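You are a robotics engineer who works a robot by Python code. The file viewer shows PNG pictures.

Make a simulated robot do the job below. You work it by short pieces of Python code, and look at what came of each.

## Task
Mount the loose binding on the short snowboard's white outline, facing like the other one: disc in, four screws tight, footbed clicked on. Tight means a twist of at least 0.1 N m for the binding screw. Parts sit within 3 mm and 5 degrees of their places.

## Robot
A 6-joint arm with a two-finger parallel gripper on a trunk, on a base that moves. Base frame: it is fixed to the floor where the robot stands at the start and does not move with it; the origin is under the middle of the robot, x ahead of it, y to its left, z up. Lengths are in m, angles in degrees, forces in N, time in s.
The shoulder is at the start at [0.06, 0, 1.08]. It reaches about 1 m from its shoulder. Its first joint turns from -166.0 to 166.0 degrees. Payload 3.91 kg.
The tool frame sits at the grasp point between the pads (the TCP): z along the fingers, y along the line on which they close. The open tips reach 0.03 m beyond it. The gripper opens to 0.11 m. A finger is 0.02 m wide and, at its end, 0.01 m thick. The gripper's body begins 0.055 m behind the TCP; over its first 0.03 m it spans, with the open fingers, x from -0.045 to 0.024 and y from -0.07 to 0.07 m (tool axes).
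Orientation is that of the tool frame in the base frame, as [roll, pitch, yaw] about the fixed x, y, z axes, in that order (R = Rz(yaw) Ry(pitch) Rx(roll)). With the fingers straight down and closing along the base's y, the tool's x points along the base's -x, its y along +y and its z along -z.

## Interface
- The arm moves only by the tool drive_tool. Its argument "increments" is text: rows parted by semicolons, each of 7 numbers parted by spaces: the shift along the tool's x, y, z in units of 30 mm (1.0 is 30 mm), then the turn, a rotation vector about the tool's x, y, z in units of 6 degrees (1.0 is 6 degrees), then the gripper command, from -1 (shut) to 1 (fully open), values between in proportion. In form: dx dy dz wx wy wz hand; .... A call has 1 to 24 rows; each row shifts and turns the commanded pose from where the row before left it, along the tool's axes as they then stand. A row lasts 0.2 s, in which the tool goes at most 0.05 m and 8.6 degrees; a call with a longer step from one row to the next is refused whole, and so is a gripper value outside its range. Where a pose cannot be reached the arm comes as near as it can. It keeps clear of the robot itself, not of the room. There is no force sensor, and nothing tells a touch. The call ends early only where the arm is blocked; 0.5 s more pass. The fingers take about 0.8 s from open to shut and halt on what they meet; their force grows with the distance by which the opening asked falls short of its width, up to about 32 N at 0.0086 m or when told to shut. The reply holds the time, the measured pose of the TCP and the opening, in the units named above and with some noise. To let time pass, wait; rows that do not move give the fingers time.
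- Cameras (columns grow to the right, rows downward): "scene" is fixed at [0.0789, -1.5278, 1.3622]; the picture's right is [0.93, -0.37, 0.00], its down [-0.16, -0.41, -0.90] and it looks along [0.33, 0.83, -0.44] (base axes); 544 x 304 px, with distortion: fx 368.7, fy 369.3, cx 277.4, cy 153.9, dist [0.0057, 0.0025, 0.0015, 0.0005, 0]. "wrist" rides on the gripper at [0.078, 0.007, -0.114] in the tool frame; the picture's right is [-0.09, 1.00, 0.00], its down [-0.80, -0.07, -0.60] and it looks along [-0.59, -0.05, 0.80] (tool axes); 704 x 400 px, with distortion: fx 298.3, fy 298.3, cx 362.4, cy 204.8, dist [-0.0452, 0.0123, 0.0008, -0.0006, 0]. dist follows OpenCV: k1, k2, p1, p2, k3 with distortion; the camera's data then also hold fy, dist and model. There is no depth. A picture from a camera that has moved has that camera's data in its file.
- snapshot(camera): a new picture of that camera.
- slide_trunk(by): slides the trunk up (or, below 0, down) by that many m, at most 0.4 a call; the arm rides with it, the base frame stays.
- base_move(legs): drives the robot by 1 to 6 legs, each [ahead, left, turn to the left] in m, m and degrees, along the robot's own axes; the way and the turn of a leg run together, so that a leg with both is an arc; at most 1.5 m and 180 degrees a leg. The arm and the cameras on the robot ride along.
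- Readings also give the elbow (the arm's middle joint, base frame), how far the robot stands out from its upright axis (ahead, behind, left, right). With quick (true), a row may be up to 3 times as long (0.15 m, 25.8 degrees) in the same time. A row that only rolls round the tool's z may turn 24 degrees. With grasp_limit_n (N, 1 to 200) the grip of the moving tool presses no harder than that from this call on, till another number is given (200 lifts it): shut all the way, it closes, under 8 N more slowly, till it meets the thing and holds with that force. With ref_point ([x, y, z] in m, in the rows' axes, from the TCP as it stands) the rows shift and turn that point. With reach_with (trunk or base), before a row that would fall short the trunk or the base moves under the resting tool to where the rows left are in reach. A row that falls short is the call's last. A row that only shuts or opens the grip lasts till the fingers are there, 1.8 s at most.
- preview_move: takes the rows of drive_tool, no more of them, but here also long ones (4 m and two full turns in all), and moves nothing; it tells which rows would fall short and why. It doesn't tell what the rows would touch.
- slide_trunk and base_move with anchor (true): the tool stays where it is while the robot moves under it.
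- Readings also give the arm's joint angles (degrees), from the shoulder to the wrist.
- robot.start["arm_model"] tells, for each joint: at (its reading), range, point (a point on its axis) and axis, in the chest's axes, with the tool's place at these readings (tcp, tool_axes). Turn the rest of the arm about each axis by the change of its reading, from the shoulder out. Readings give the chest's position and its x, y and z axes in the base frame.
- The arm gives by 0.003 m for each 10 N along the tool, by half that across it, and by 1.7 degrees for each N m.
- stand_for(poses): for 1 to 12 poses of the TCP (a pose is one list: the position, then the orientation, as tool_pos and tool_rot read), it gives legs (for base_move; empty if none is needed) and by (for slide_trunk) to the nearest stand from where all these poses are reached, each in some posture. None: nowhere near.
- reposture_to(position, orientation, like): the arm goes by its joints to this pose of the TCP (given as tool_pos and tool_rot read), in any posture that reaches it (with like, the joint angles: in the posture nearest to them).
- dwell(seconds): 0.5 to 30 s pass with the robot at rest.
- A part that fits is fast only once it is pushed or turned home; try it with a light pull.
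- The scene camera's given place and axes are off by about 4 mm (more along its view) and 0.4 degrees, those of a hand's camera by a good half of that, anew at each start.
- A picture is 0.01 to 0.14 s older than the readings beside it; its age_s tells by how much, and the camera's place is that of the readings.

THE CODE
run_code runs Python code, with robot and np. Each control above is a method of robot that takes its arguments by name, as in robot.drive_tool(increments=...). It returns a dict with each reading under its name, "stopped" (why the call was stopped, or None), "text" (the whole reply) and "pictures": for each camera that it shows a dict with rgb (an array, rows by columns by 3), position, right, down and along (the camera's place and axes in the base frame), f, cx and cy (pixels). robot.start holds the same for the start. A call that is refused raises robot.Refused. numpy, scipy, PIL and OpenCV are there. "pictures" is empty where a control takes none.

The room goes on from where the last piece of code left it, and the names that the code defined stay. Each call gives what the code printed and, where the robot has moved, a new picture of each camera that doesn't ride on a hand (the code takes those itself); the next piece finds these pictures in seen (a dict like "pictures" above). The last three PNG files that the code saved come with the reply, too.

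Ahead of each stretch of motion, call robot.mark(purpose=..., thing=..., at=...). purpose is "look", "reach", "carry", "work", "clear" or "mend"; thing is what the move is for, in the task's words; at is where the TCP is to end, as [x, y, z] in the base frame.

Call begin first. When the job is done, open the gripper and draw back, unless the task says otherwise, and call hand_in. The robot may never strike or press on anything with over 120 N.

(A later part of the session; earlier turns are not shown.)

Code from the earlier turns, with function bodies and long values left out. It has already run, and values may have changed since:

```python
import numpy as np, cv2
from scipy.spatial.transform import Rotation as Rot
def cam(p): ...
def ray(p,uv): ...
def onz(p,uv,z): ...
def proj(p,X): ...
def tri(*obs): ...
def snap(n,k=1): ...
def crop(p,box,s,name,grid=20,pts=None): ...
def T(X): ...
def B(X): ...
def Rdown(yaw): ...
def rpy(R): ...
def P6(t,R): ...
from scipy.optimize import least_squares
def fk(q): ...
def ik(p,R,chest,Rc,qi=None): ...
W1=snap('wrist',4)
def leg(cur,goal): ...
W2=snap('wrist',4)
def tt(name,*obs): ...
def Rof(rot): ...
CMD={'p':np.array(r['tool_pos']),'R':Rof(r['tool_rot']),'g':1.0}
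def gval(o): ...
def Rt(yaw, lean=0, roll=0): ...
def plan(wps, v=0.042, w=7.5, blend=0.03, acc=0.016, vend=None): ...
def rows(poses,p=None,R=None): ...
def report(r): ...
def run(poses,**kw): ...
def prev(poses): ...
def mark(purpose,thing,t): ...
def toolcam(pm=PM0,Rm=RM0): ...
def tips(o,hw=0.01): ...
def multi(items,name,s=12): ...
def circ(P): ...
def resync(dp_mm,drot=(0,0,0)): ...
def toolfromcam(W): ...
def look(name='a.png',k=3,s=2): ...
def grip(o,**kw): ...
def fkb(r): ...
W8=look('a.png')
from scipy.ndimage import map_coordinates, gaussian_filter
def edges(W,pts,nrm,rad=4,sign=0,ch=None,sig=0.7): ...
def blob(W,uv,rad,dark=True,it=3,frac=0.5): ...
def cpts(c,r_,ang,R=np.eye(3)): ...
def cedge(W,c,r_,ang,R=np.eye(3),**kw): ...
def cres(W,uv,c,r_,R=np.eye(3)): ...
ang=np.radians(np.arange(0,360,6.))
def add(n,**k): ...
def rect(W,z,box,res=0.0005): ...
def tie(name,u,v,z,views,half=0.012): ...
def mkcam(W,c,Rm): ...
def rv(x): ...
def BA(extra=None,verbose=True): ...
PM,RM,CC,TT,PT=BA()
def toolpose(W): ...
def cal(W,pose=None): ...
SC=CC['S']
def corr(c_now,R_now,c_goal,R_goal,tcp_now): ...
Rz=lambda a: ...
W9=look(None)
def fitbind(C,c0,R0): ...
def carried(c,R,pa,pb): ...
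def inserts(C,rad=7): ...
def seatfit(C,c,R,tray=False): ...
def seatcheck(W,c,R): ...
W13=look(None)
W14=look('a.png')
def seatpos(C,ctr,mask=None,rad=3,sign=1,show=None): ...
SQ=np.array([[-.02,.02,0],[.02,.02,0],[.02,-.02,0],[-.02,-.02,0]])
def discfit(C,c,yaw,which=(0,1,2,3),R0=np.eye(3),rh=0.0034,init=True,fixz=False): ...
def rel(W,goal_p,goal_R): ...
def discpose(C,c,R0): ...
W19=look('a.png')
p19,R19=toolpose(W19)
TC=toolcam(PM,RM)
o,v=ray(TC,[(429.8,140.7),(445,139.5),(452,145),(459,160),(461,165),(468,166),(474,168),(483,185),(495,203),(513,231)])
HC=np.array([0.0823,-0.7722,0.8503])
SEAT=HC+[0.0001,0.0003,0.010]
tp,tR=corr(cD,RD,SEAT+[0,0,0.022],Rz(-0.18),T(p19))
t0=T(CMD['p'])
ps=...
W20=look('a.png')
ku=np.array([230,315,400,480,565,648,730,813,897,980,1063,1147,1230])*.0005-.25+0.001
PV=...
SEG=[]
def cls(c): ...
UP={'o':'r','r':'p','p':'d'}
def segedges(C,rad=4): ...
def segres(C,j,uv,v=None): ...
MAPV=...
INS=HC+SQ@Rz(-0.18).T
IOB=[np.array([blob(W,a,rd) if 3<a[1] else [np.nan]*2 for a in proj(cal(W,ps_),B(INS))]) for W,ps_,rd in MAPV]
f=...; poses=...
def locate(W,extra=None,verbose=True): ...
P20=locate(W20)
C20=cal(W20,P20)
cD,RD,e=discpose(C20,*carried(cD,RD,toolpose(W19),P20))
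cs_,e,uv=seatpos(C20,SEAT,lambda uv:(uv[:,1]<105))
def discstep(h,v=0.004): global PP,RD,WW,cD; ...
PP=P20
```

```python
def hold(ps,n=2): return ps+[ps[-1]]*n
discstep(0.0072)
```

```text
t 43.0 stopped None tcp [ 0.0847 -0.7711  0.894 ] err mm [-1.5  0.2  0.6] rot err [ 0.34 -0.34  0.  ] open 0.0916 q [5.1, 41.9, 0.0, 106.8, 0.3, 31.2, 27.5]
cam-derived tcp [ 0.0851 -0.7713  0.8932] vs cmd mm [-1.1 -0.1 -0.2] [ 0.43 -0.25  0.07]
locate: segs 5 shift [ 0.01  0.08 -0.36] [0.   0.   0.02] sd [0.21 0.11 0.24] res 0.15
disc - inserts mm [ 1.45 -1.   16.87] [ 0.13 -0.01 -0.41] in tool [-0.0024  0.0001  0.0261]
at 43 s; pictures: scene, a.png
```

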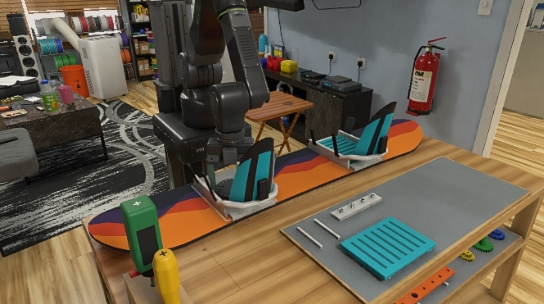

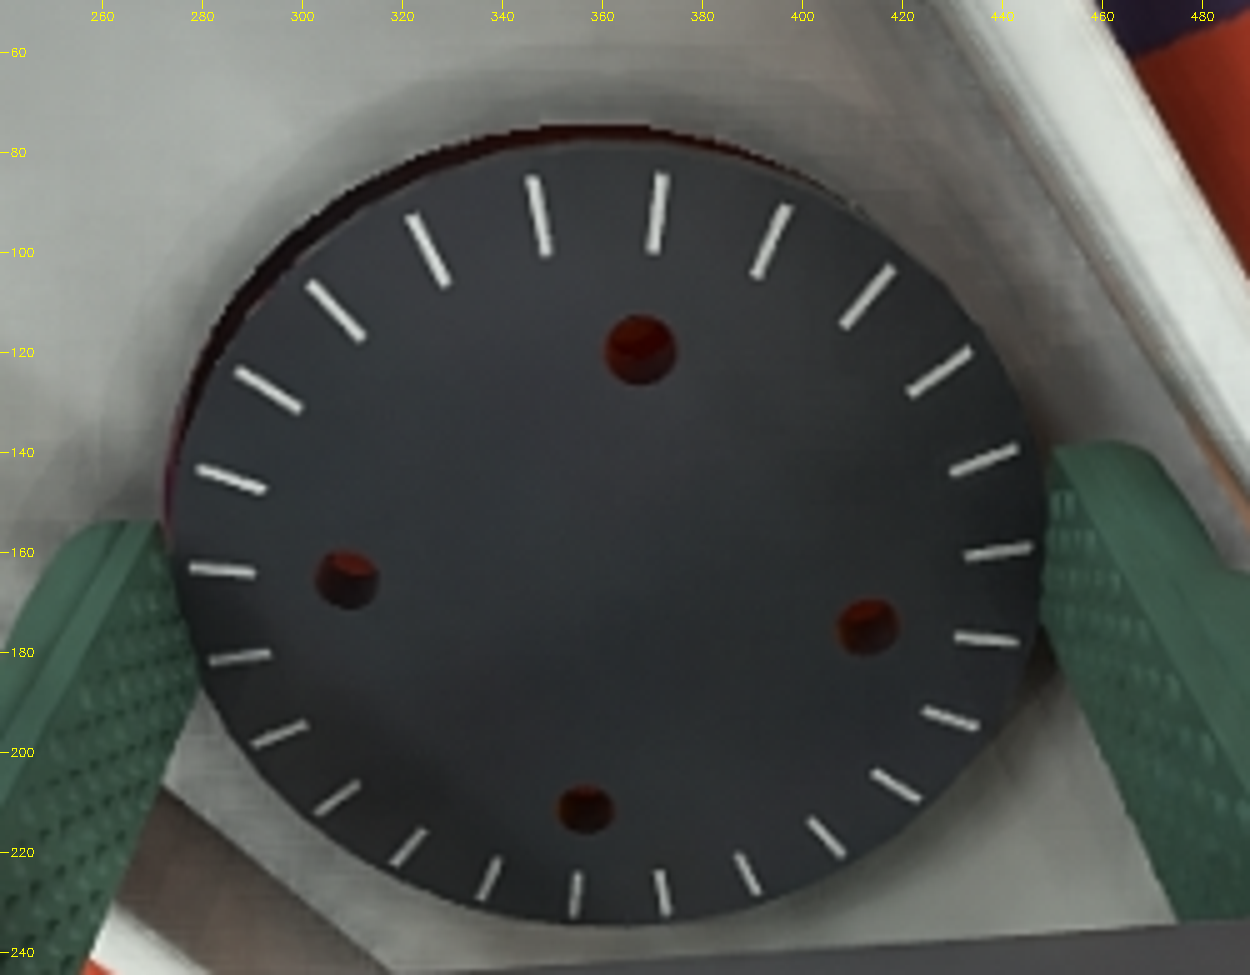

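```python
LOG=[]
def nudge(d_mm,drot=(0,0,0),n=2,settle=2,**kw):
    t0=T(CMD['p']); R0=CMD['R']; d=np.array(d_mm)*1e-3
    return run(hold([(B(t0+d*(i+1)/n),rv(np.radians(B(drot))*(i+1)/n)@R0,CMD['g']) for i in range(n)],settle),**kw)
def discmeas():
    global cD,RD,PP,WW
    WW=look(None); P=locate(WW); C=cal(WW,P); cD,RD,e=discpose(C,*carried(cD,RD,PP,P)); PP=P
    print('disc - inserts mm',((cD-HC)*1e3).round(2),Rot.from_matrix(RD).as_euler('xyz',degrees=True).round(2),'in tool',P[1].T@(B(cD)-P[0]),'true-cmd',(T(P[0]-CMD['p'])*1e3).round(2))
    crop(WW,(240,50,490,245),4,'a.png')
r=nudge([-1.15,1.2,0],(0,0,0.15)); print(r['text']); discmeas()
```

```text
t 43.9 stopped None tcp [ 0.084  -0.771   0.8934] err mm [-1.1 -0.9 -0. ] rot err [ 0.34 -0.34 -0.15] open 0.0916 q [5.5, 41.9, 0.0, 106.8, 0.4, 31.3, 27.1]
clock: 43.9
tool_pos: [0.2744, -0.7254, 0.8934]
tool_rot: [179.8, -0.1, 70.1]
opening: 0.0916
joint angles: [5.5, 41.9, 0.0, 106.8, 0.4, 31.3, 27.1]
elbow: [0.3161, -0.5739, 1.4348]
joints allow a turn about the tool's z of: [140.0, -200.0]
trunk travel left (down, up): [-0.495, 0.045]
robot x, y, heading: [0.2734, -0.2671, -77.1]
stands out: [0.504, 0.28, 0.28, 0.28]
chest position: [0.2702, -0.2673, 1.0805]
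chest axes: [[0.2254, -0.9743, -0.0011], [0.9743, 0.2254, 0.0003], [0.0, -0.0011, 1.0]]
cam-derived tcp [ 0.0828 -0.7708  0.8932] vs cmd mm [-2.3 -0.8 -0.3] [ 0.34 -0.31 -0.14]
locate: segs 5 shift [-0.81  0.48  0.19] [0.01 0.03 0.04] sd [0.23 0.11 0.24] res 0.14
disc - inserts mm [-0.95 -0.36 17.01] [ 0.08  0.01 -0.43] in tool [-0.0025  0.0001  0.0262] true-cmd [-2.53 -0.37  0.03]
at 44 s; pictures: scene, a.png
```

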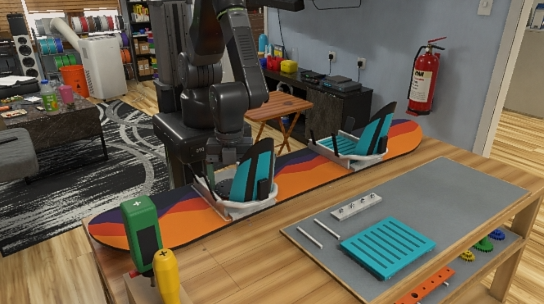

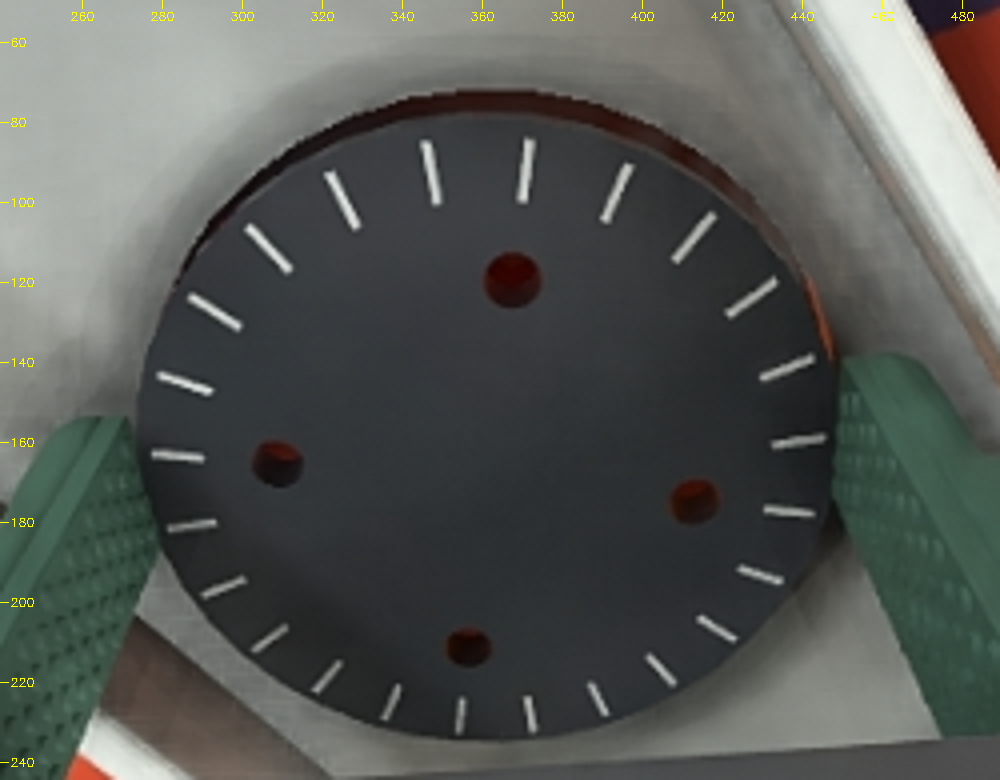

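```python
t0=T(CMD['p']); R0=rv(np.radians([0,0,0.1]))@CMD['R']
r=run([(B(t0+np.array(d)*1e-3),R0,-1) for d in ([0.55,0.25,0],[0.55,0.25,-0.6],[0.55,0.25,-1.6],[0.55,0.25,-2.6],[0.55,0.25,-2.6])]); discmeas()
```

```text
t 45.0 stopped None tcp [ 0.0841 -0.7711  0.8912] err mm [-1.6 -1.3  0.4] rot err [ 0.34 -0.34 -0.25] open 0.0916 q [5.4, 42.3, 0.0, 106.8, 0.4, 30.8, 27.2]
cam-derived tcp [ 0.0846 -0.7706  0.8912] vs cmd mm [-1.1 -0.8  0.3] [ 0.32 -0.31 -0.17]
locate: segs 5 shift [-1.06  0.15 -0.37] [0.   0.02 0.03] sd [0.22 0.11 0.23] res 0.16
disc - inserts mm [-0.21 -0.59 14.44] [ 0.14 -0.04 -0.42] in tool [-0.0024  0.0001  0.0261] true-cmd [-2.37 -0.88 -0.02]
at 45 s; pictures: scene, a.png
```

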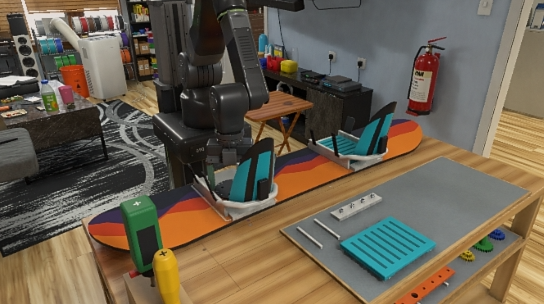

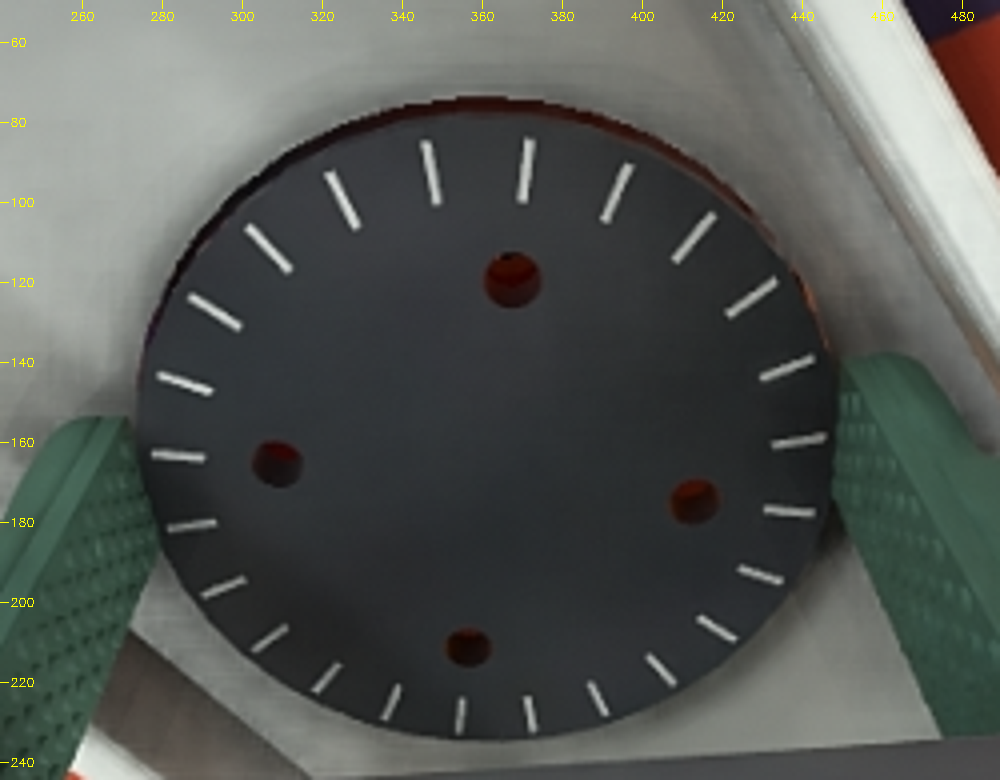

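```python
C=cal(WW,PP)
cs_,e,uv=seatpos(C,SEAT,lambda uv:(uv[:,1]<115),rad=1.5); print('seat-inserts',(cs_-HC)*1e3,e,len(uv))
for W,P,c_,R_ in ((WW,PP,cD,RD),):
    uv2,st=cedge(C,c_,0.0466,ang,R_,rad=1.5,sign=1); m=(uv2[:,1]>175)&(st>5); print('rim r',0.0466+np.median(cres(C,uv2[m],c_,0.0466,R_)))
crop(WW,(300,65,420,135),11,'a.png',10,uv); crop(W19,(295,65,415,185),9,'b.png',10)
```

```text
seat-inserts [ 0.1192  0.3002 10.    ] 4.182520028130077e-05 18
rim r 0.04685244069195685
at 45 s; pictures: a.png, b.png
```

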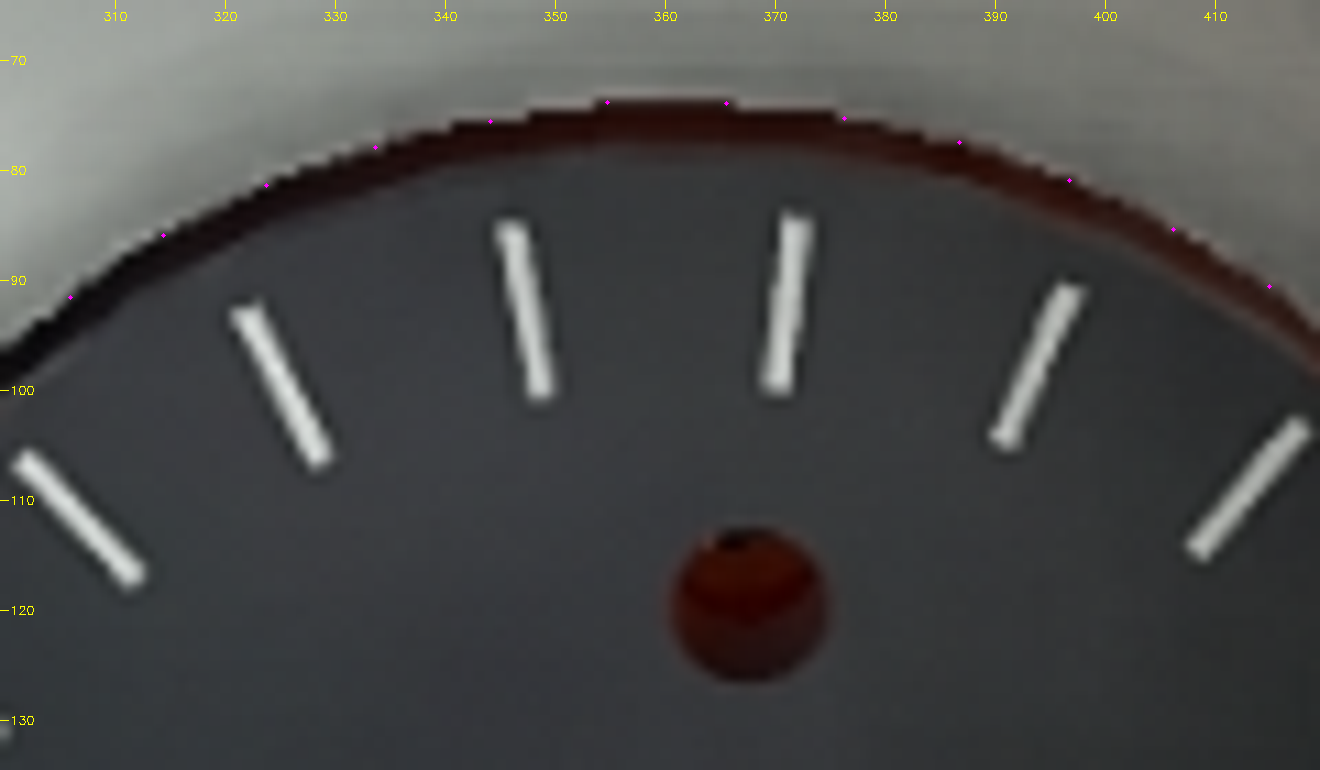

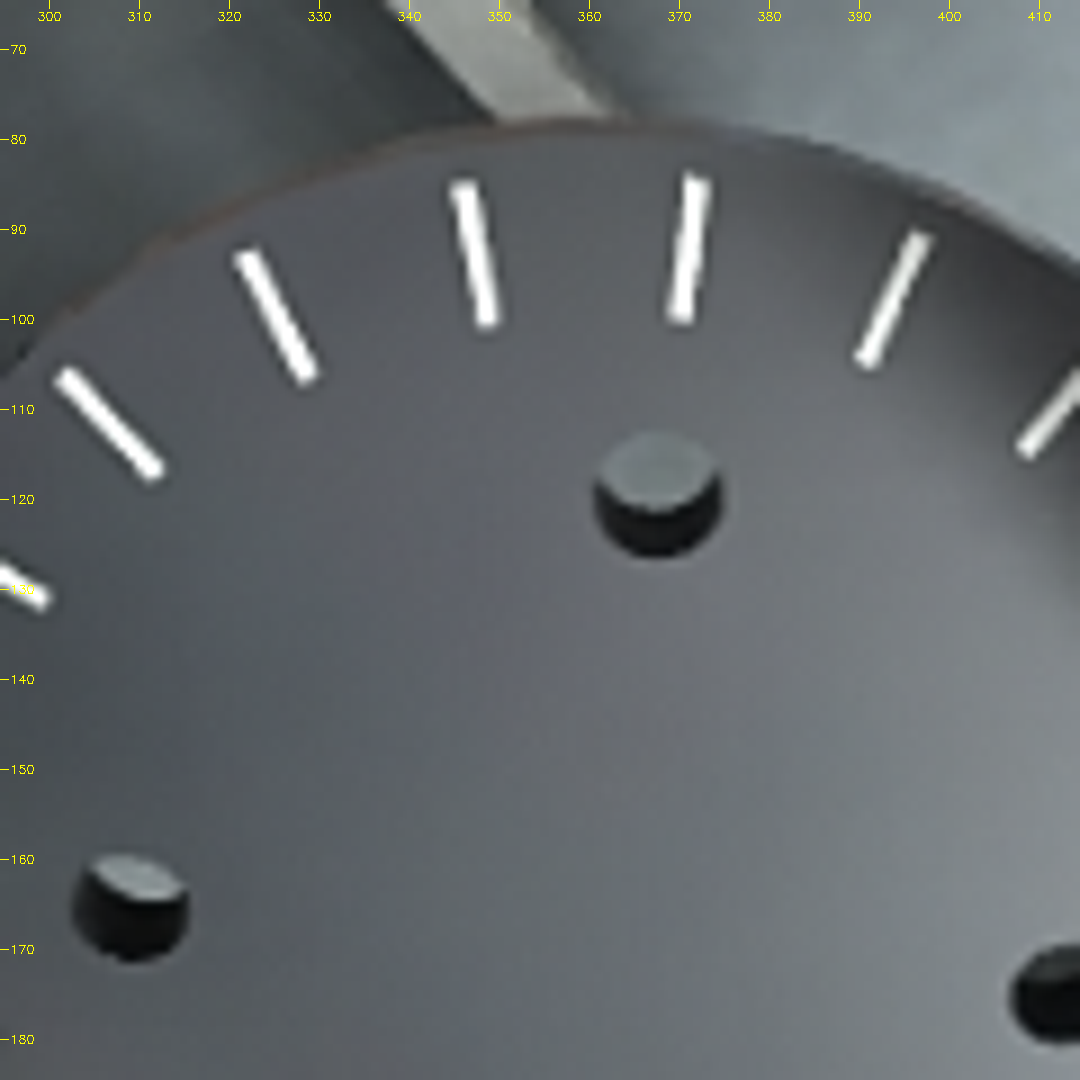

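```python
r=nudge([0.05,0.4,-0.2],(0,0,0.1),n=1,settle=1); discmeas()
```

```text
t 45.7 stopped None tcp [ 0.0836 -0.77    0.8903] err mm [-2.1 -0.5 -0.3] rot err [ 0.23 -0.14  0.05] open 0.0916 q [5.2, 42.2, 0.0, 107.3, 0.0, 30.1, 27.3]
cam-derived tcp [ 0.0848 -0.7695  0.89  ] vs cmd mm [-1.  -0.1 -0.6] [ 0.07 -0.09  0.12]
locate: segs 5 shift [-0.18  0.43 -0.11] [0.01 0.02 0.06] sd [0.23 0.11 0.25] res 0.14
disc - inserts mm [ 0.44  0.78 13.83] [-0.05 -0.02  0.04] in tool [-0.0024  0.0001  0.0259] true-cmd [-1.73  0.13 -0.59]
at 46 s; pictures: scene, a.png
```

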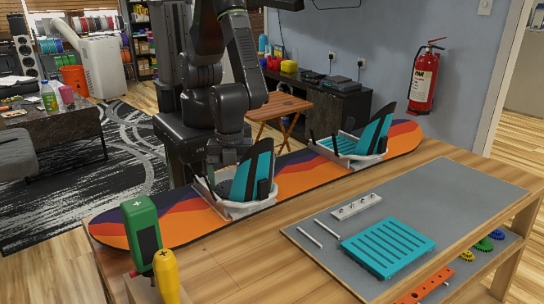

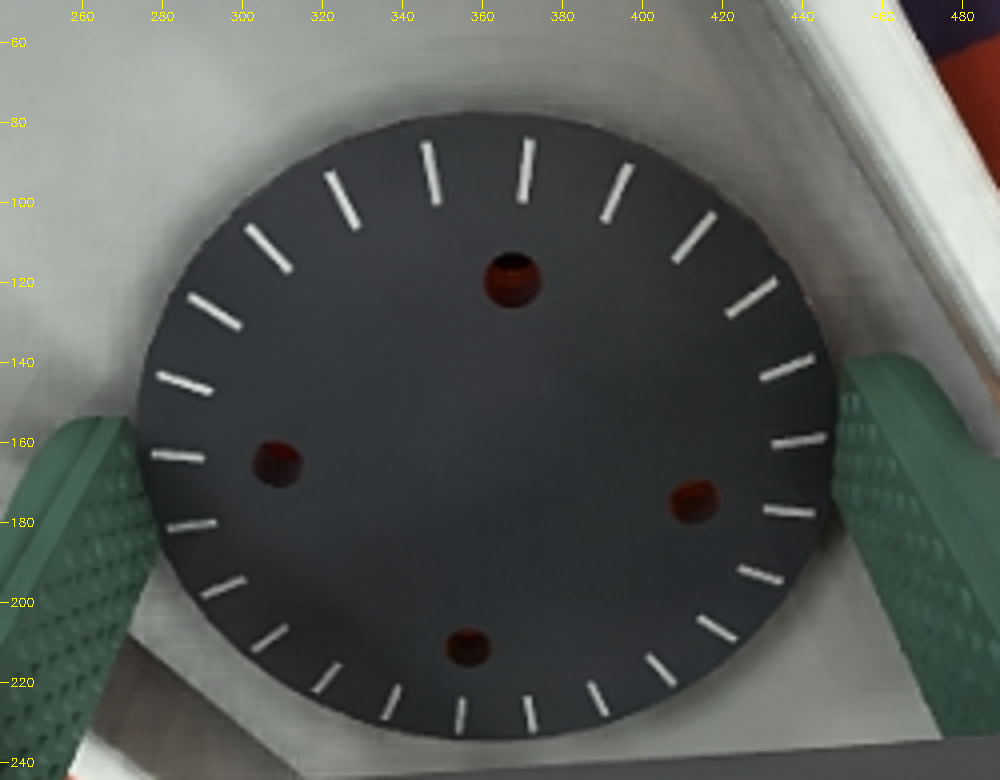

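```python
r=nudge([-0.2,-0.5,0.0],(0,0,-0.05),n=1,settle=0); discmeas()
```

```text
t 46.0 stopped None tcp [ 0.0835 -0.7699  0.8901] err mm [-2.  -0.  -0.5] rot err [ 0.26 -0.28  0.  ] open 0.0916 q [5.3, 42.3, 0.0, 107.3, 0.2, 30.2, 27.2]
cam-derived tcp [ 0.0846 -0.7694  0.89  ] vs cmd mm [-0.9  0.5 -0.7] [ 0.14 -0.18  0.09]
locate: segs 5 shift [-0.26  0.49 -0.12] [0.01 0.02 0.05] sd [0.23 0.11 0.25] res 0.15
disc - inserts mm [ 0.29  0.91 13.71] [ 0.03 -0.2  -0.07] in tool [-0.0024  0.0001  0.0259] true-cmd [-1.73  0.74 -0.72]
at 46 s; pictures: scene, a.png
```

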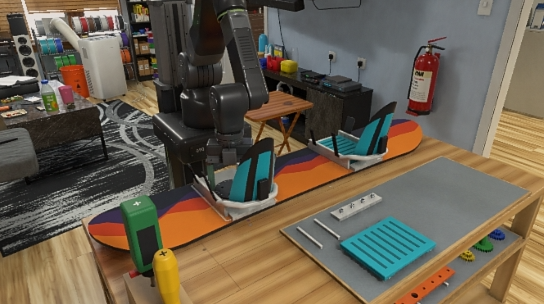

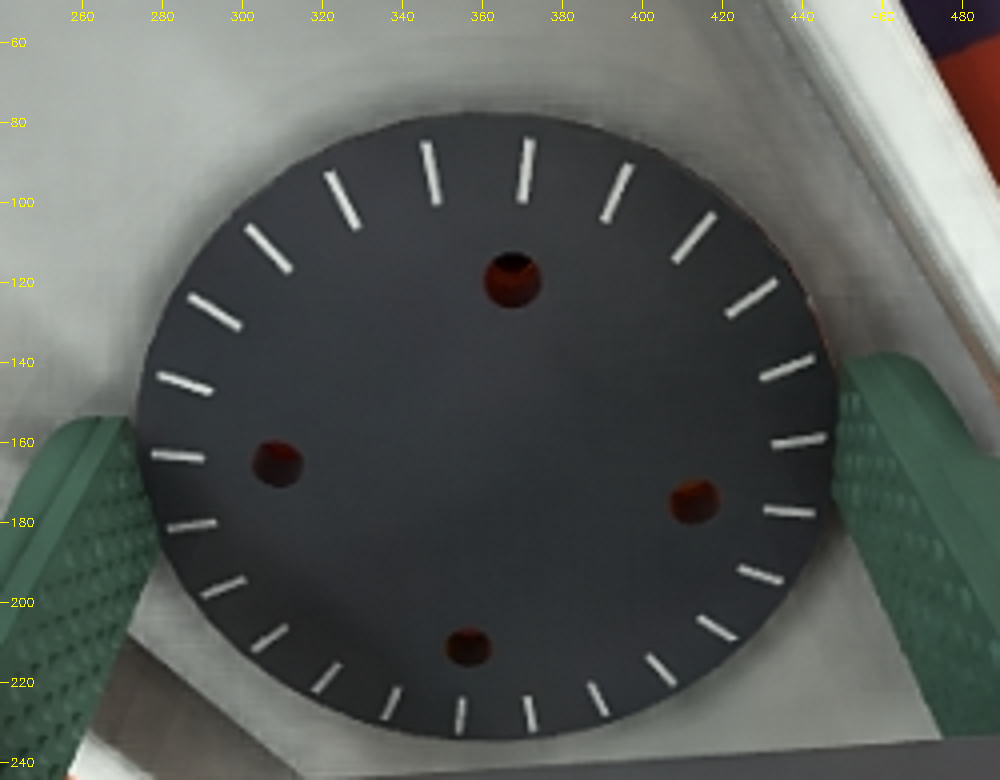

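```python
r=nudge([0,0.0,0.8],n=1,settle=1); discmeas()
```

```text
t 46.5 stopped None tcp [ 0.0852 -0.771   0.8917] err mm [-0.3 -1.1  0.3] rot err [ 0.26 -0.28  0.1 ] open 0.0916 q [5.3, 42.1, 0.0, 107.1, 0.1, 30.5, 27.2]
cam-derived tcp [ 0.0848 -0.7694  0.891 ] vs cmd mm [-0.7  0.5 -0.4] [-0.   -0.2   0.06]
locate: segs 5 shift [-1.53  0.14 -0.11] [0.01 0.02 0.03] sd [0.23 0.11 0.23] res 0.16
disc - inserts mm [-0.08 -0.03 14.89] [-0.05  0.02 -0.05] in tool [-0.0024  0.0001  0.0261] true-cmd [-2.06 -0.14 -0.2 ]
at 47 s; pictures: scene, a.png
```

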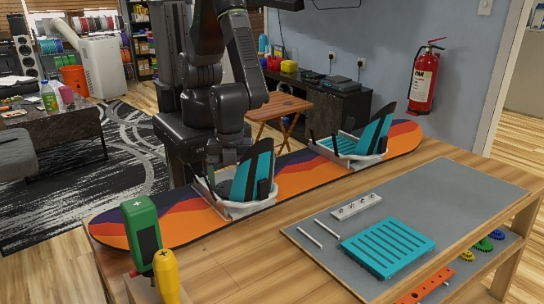

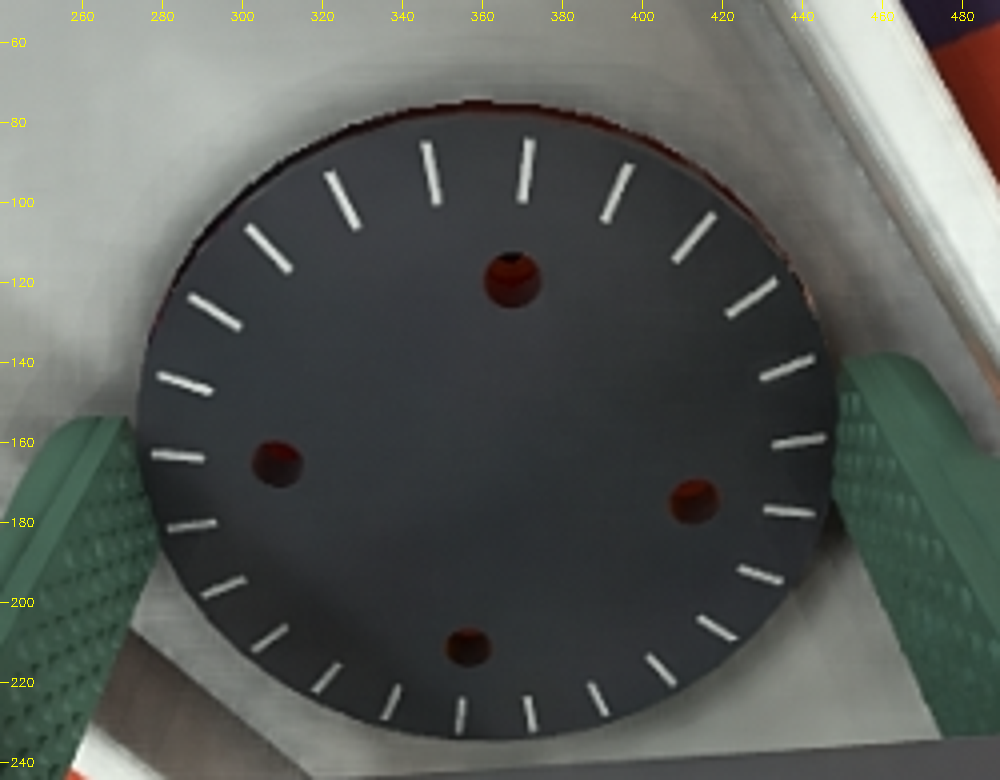

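```python
mark('clear','disc',[HC[0],HC[1],1.02])
r=grip(0.0965)
WW=look(None); PP=locate(WW); C=cal(WW,PP)
xd,e,pp=discfit(C,SEAT+[0,0,0.0005],0.0); print((xd[:3]-HC)*1e3,xd[3:],e)
cD,RD,e=discpose(C,xd[:3],Rz(xd[3])); print((cD-HC)*1e3,Rot.from_matrix(RD).as_euler('xyz',degrees=True),e)
cs_,e,uv=seatpos(C,SEAT,lambda uv:(uv[:,1]<115),rad=1.5); print('seat-inserts',(cs_-HC)*1e3,e,len(uv))
W21=WW; crop(WW,(240,50,490,245),5,'a.png')
```

```text
t 47.6 stopped None tcp [ 0.0851 -0.7708  0.8916] err mm [-0.4 -0.8  0.2] rot err [ 0.31 -0.2   0.  ] open 0.0966 q [5.3, 42.2, 0.0, 107.1, 0.2, 30.7, 27.1]
cam-derived tcp [ 0.0836 -0.7696  0.891 ] vs cmd mm [-1.9  0.4 -0.5] [ 0.26 -0.16  0.06]
locate: segs 5 shift [-0.81  0.26 -0.26] [0.01 0.02 0.03] sd [0.23 0.11 0.25] res 0.18
[-0.0035  0.0902  7.4499] [0.0458 0.0034] 8.022187168708436e-05
[0.0387 0.1382 7.5901] [ 0.1839 -0.1165  0.0369] 7.639827597447232e-05
seat-inserts [ 0.1258  0.2694 10.    ] 3.731819627114316e-05 18
at 48 s; pictures: scene, a.png
```

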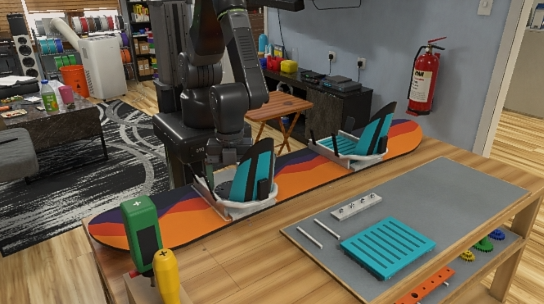

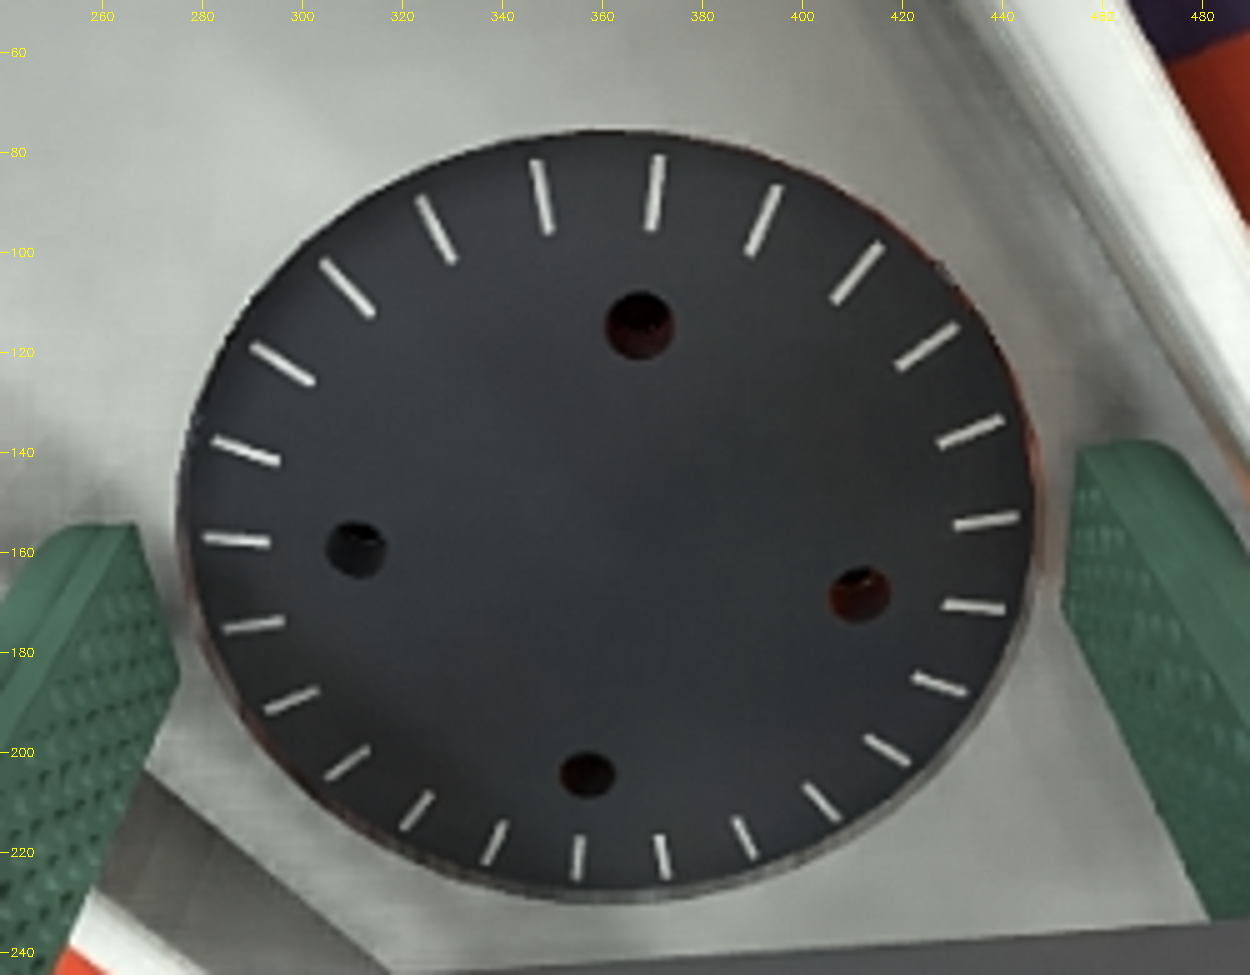

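```python
DISC=np.array([HC[0],HC[1]+0.0001,HC[2]+0.0075]); DYAW=0.04
resync([-2.0,0,-0.2],(0.2,-0.22,0.05))
SCR=[np.array([0.2357+0.0363*i,-1.0098,0.865]) for i in range(4)]; YS=-95
t0=T(CMD['p'])
mark('reach','screw',SCR[0]+[0,0,0.026])
ps=plan([([t0[0],t0[1],0.93],CMD['R'],0.0965),([t0[0]+.005,t0[1],1.02],Rt(-120),0.08),([0.235,-0.80,1.02],Rt(-108),0.04),([0.24,-0.99,0.98],Rt(YS),0.024),(SCR[0]+[0,0,0.045],Rt(YS),0.024)],blend=0.035,acc=0.014,vend=0.008); print(len(ps))
r=run(ps)
W22=look('a.png'); robot.dwell(seconds=0.8); W23=snap('wrist',3)
print(T(toolfromcam(W23)[0]-CMD['p'])*1e3)
crop(W23,(280,50,520,220),6,'b.png',10)
```

```text
17
t 51.3 stopped None tcp [ 0.2357 -1.0104  0.9111] err mm [ 0.  -0.6  1.1] rot err [-0.18  0.22 -0.2 ] open 0.0237 q [-11.2, 58.2, 0.0, 63.5, -0.3, 58.2, 15.0]
cam-derived tcp [ 0.2339 -1.0109  0.9122] vs cmd mm [-1.8 -1.1  2.2] [-0.25  0.14 -0.17]
[-1.606  -0.8701  2.3238]
at 52 s; pictures: scene, a.png, b.png
```

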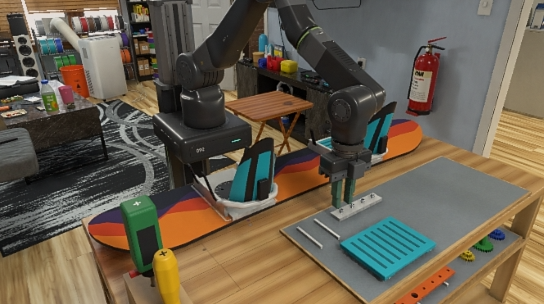

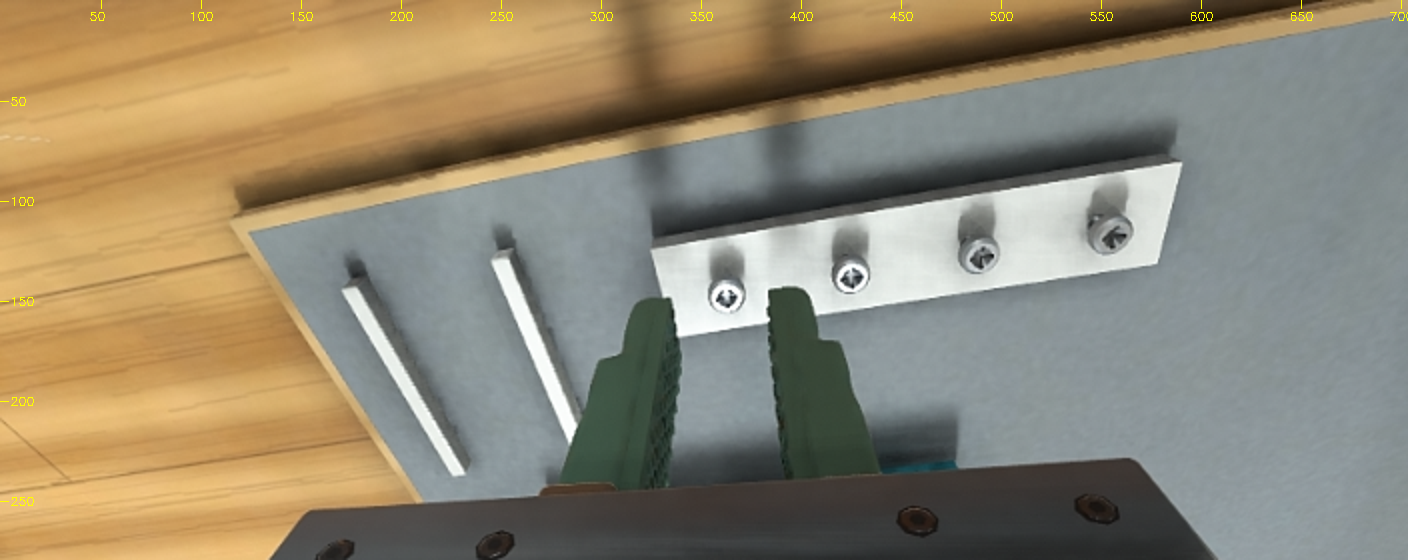

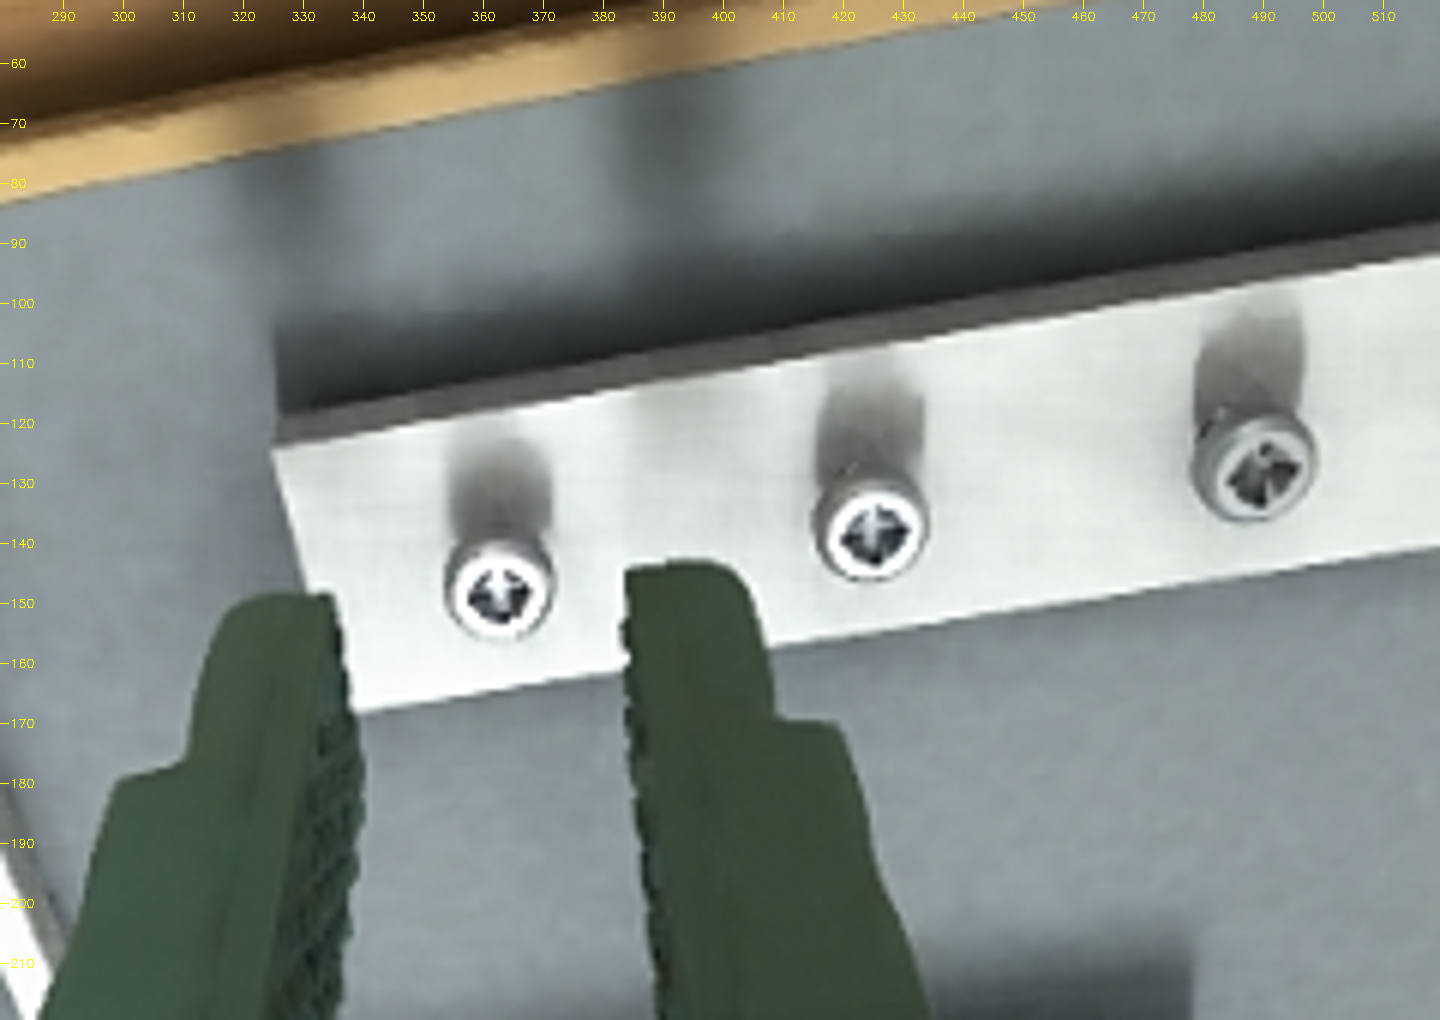

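```python
def toolpose(W):
    p,R=toolfromcam(W)
    if 'read' in W: p=p*.75+W['read'][0]*.25; R=Rot.from_matrix([R,W['read'][1]]).mean([.75,.25]).as_matrix()
    return p,R
C22=cal(W22); C14=cal(W14,poses[3])
multi([(W14,(530,188,665,238),None,10)],'a.png',10); multi([(W22,(470,85,600,150),None,10)],'b.png',10)
tt('blk far right',(C22,(590.5,81)),(CC['3'],(418,62.3)),(CC['4'],(370.3,222.7)),(C14,(660.5,195.5)))
tt('blk left',(C22,(324.8,124.3)),(CC['3'],(313.3,116.3)),(C14,(536.5,215)),(SC,(330,212.5)))
for a,b,c in zip([(362.8,148.8),(425.2,138.6),(489.8,128.3),(556,118)],[(331.2,121.4),(355.5,109.3),(381.2,96.6),(408,83.3)],[(340.7,209.5),(351.7,204.5),(362,199.2),(372.3,194.5)]): tt('screw',(C22,a),(CC['3'],b),(SC,c))
tt('s4',(C22,(556,118)),(CC['4'],(382.3,234.5)),(CC['3'],(408,83.3)))
```

```text
blk far right [ 0.3646 -0.9946  0.8585] [0.0005, 0.0003, 0.0004, 0.0003]
blk left [ 0.2159 -0.9945  0.8576] [0.0005, 0.0005, 0.0002, 0.0002]
screw [ 0.2357 -1.0093  0.8665] [0.0009, 0.0008, 0.0006]
screw [ 0.2718 -1.0095  0.8662] [0.0007, 0.0006, 0.0005]
screw [ 0.308  -1.0092  0.867 ] [0.0005, 0.0005, 0.0007]
screw [ 0.3443 -1.0094  0.8669] [0.0003, 0.0002, 0.0002]
s4 [ 0.3448 -1.0099  0.8657] [0.0005, 0.0002, 0.0004]
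at 52 s; pictures: a.png, _t.png, b.png
```

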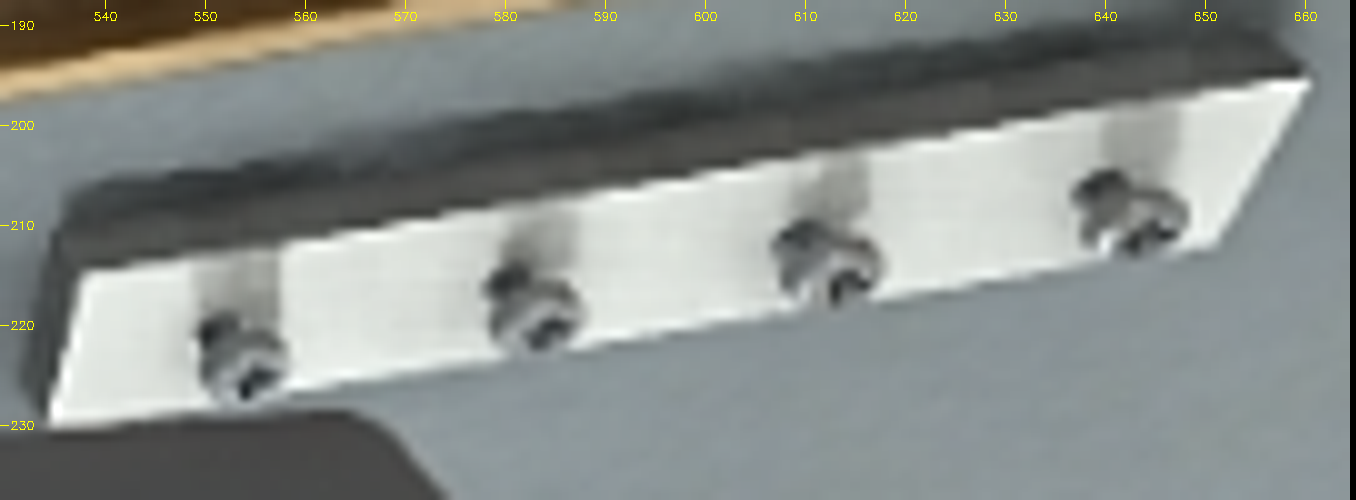

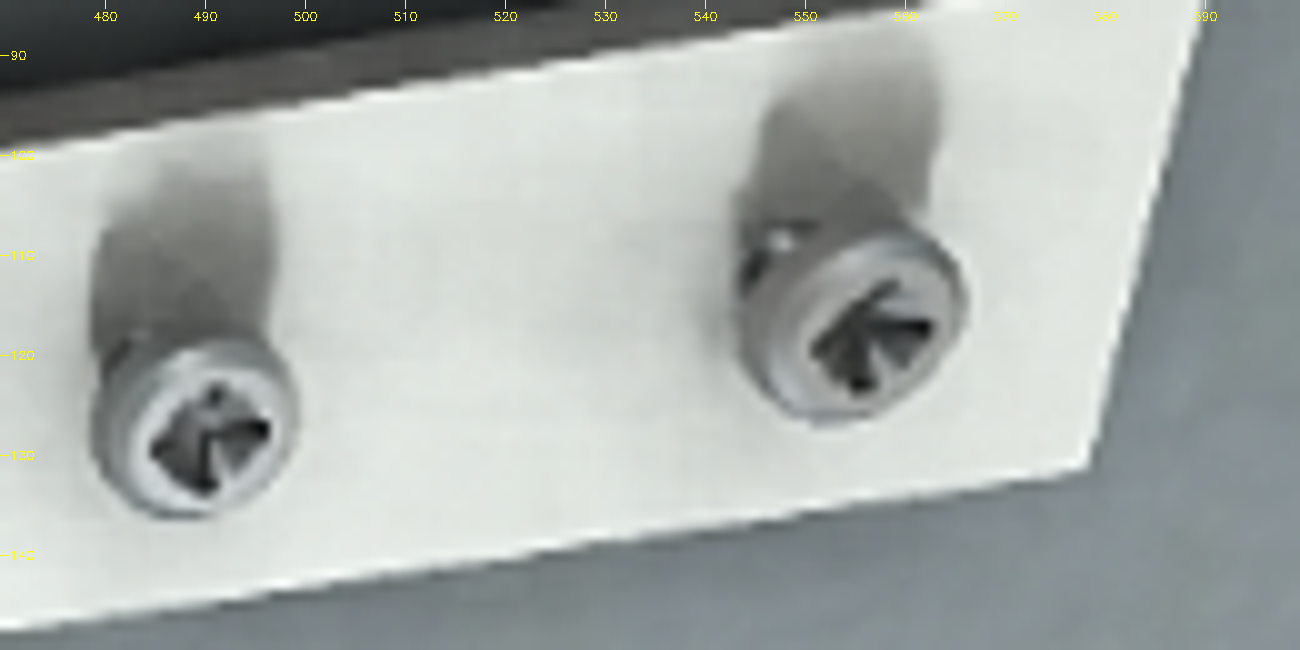

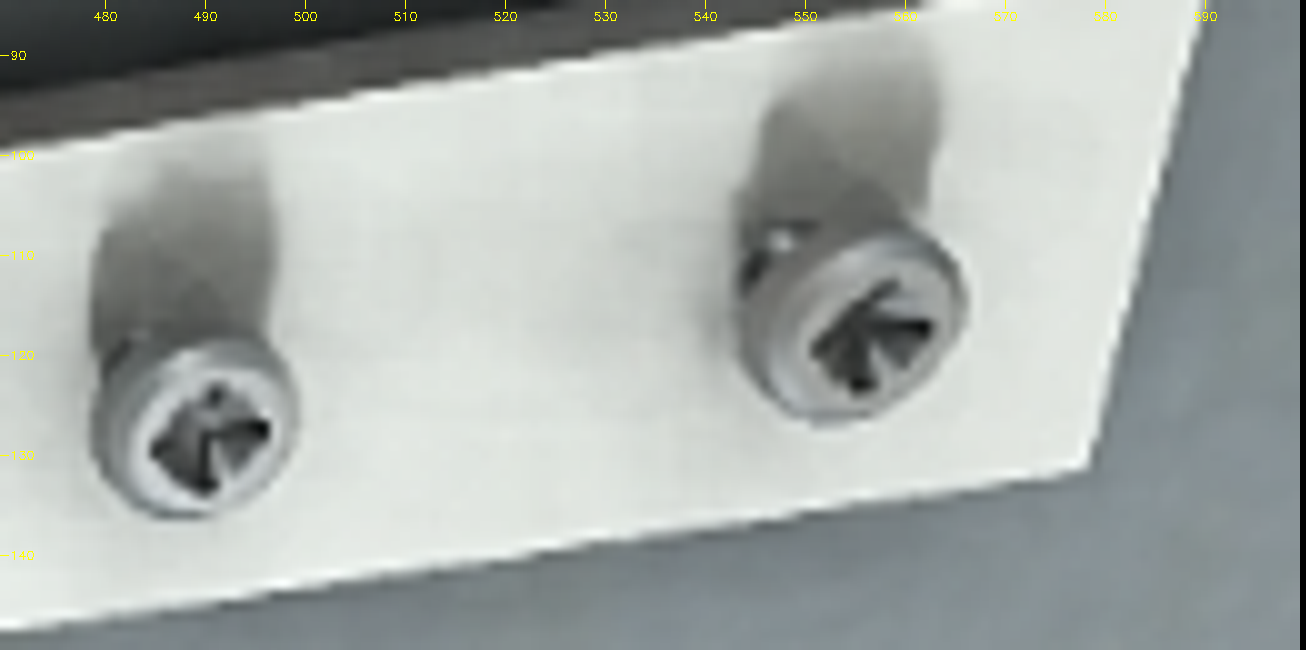

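```python
def headfit(C,top,R=np.eye(3),rh=0.00525,rad=2.5,mask=None):
    # silhouette of the head: far side at its shoulder, near side at its underside
    top=np.array(top,float); a=np.radians(np.arange(0,360,12.))
    for it in range(3):
        d=(top-T(C['position']))@R; far=(np.cos(a)*d[0]+np.sin(a)*d[1])>0
        u1,s1=cedge(C,top-R[:,2]*.0012,rh,a,R,rad=rad if it==0 else 1.5,ch='rgb',sig=.5); u2,s2=cedge(C,top-R[:,2]*.004,rh,a,R,rad=rad if it==0 else 1.5,ch='rgb',sig=.5)
        u1=u1[far&(s1>5)]; u2=u2[~far&(s2>5)]
        if mask: u1=u1[mask(u1)]; u2=u2[mask(u2)]
        f=least_squares(lambda x:np.r_[cres(C,u1,np.r_[x,top[2]]-R[:,2]*.0012,rh,R),cres(C,u2,np.r_[x,top[2]]-R[:,2]*.004,rh,R)],top[:2],loss='cauchy',f_scale=2e-4,x_scale=1e-3); top=np.r_[f.x,top[2]]
    return top,float(np.median(f.fun)),np.r_[u1,u2]
pp=[]
for i,a in enumerate([(362.8,148.8),(425.2,138.6),(489.8,128.3),(556,118)]):
    SCR[i],e,u_=headfit(C22,T(onz(C22,[a],0.866))[0]); pp.append(u_); print(SCR[i],e)
crop(W22,(340,95,580,170),6,'b.png',10,np.concatenate(pp))
tp=SCR[0]+[0,0,0.030-0.0045]-np.array([-0.8,-0.4,0.8])*1e-3
r=run(hold(plan([(tp,Rt(YS),0.02)],v=0.008,acc=0.004,vend=0.002),1))
W24=look(None); C24=cal(W24); s_,e,u_=headfit(C24,SCR[0]); p,R=toolpose(W24); print(s_,e,'head in tool',R.T@(B(s_)-p)*1e3)
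crop(W24,(300,110,450,220),8,'a.png',10,u_)
```

```text
[ 0.2351 -1.0081  0.866 ] 3.378133894129569e-05
[ 0.2716 -1.0087  0.866 ] -0.00024241963697141638
[ 0.309  -1.0109  0.866 ] 7.410258053629735e-05
[ 0.3456 -1.0109  0.866 ] 9.464891294741398e-06
t 53.4 stopped None tcp [ 0.2358 -1.0082  0.8922] err mm [-0.2 -0.6  1.5] rot err [-0.18  0.22 -0.2 ] open 0.0209 q [-11.4, 59.8, 0.0, 64.2, -0.3, 56.0, 15.2]
cam-derived tcp [ 0.2363 -1.0075  0.8906] vs cmd mm [ 0.4  0.1 -0.1] [-0.12  0.22 -0.09]
[ 0.2359 -1.009   0.866 ] -0.000291374111142132 head in tool [-1.1869 -0.0884 25.02  ]
at 53 s; pictures: scene, b.png, a.png
```

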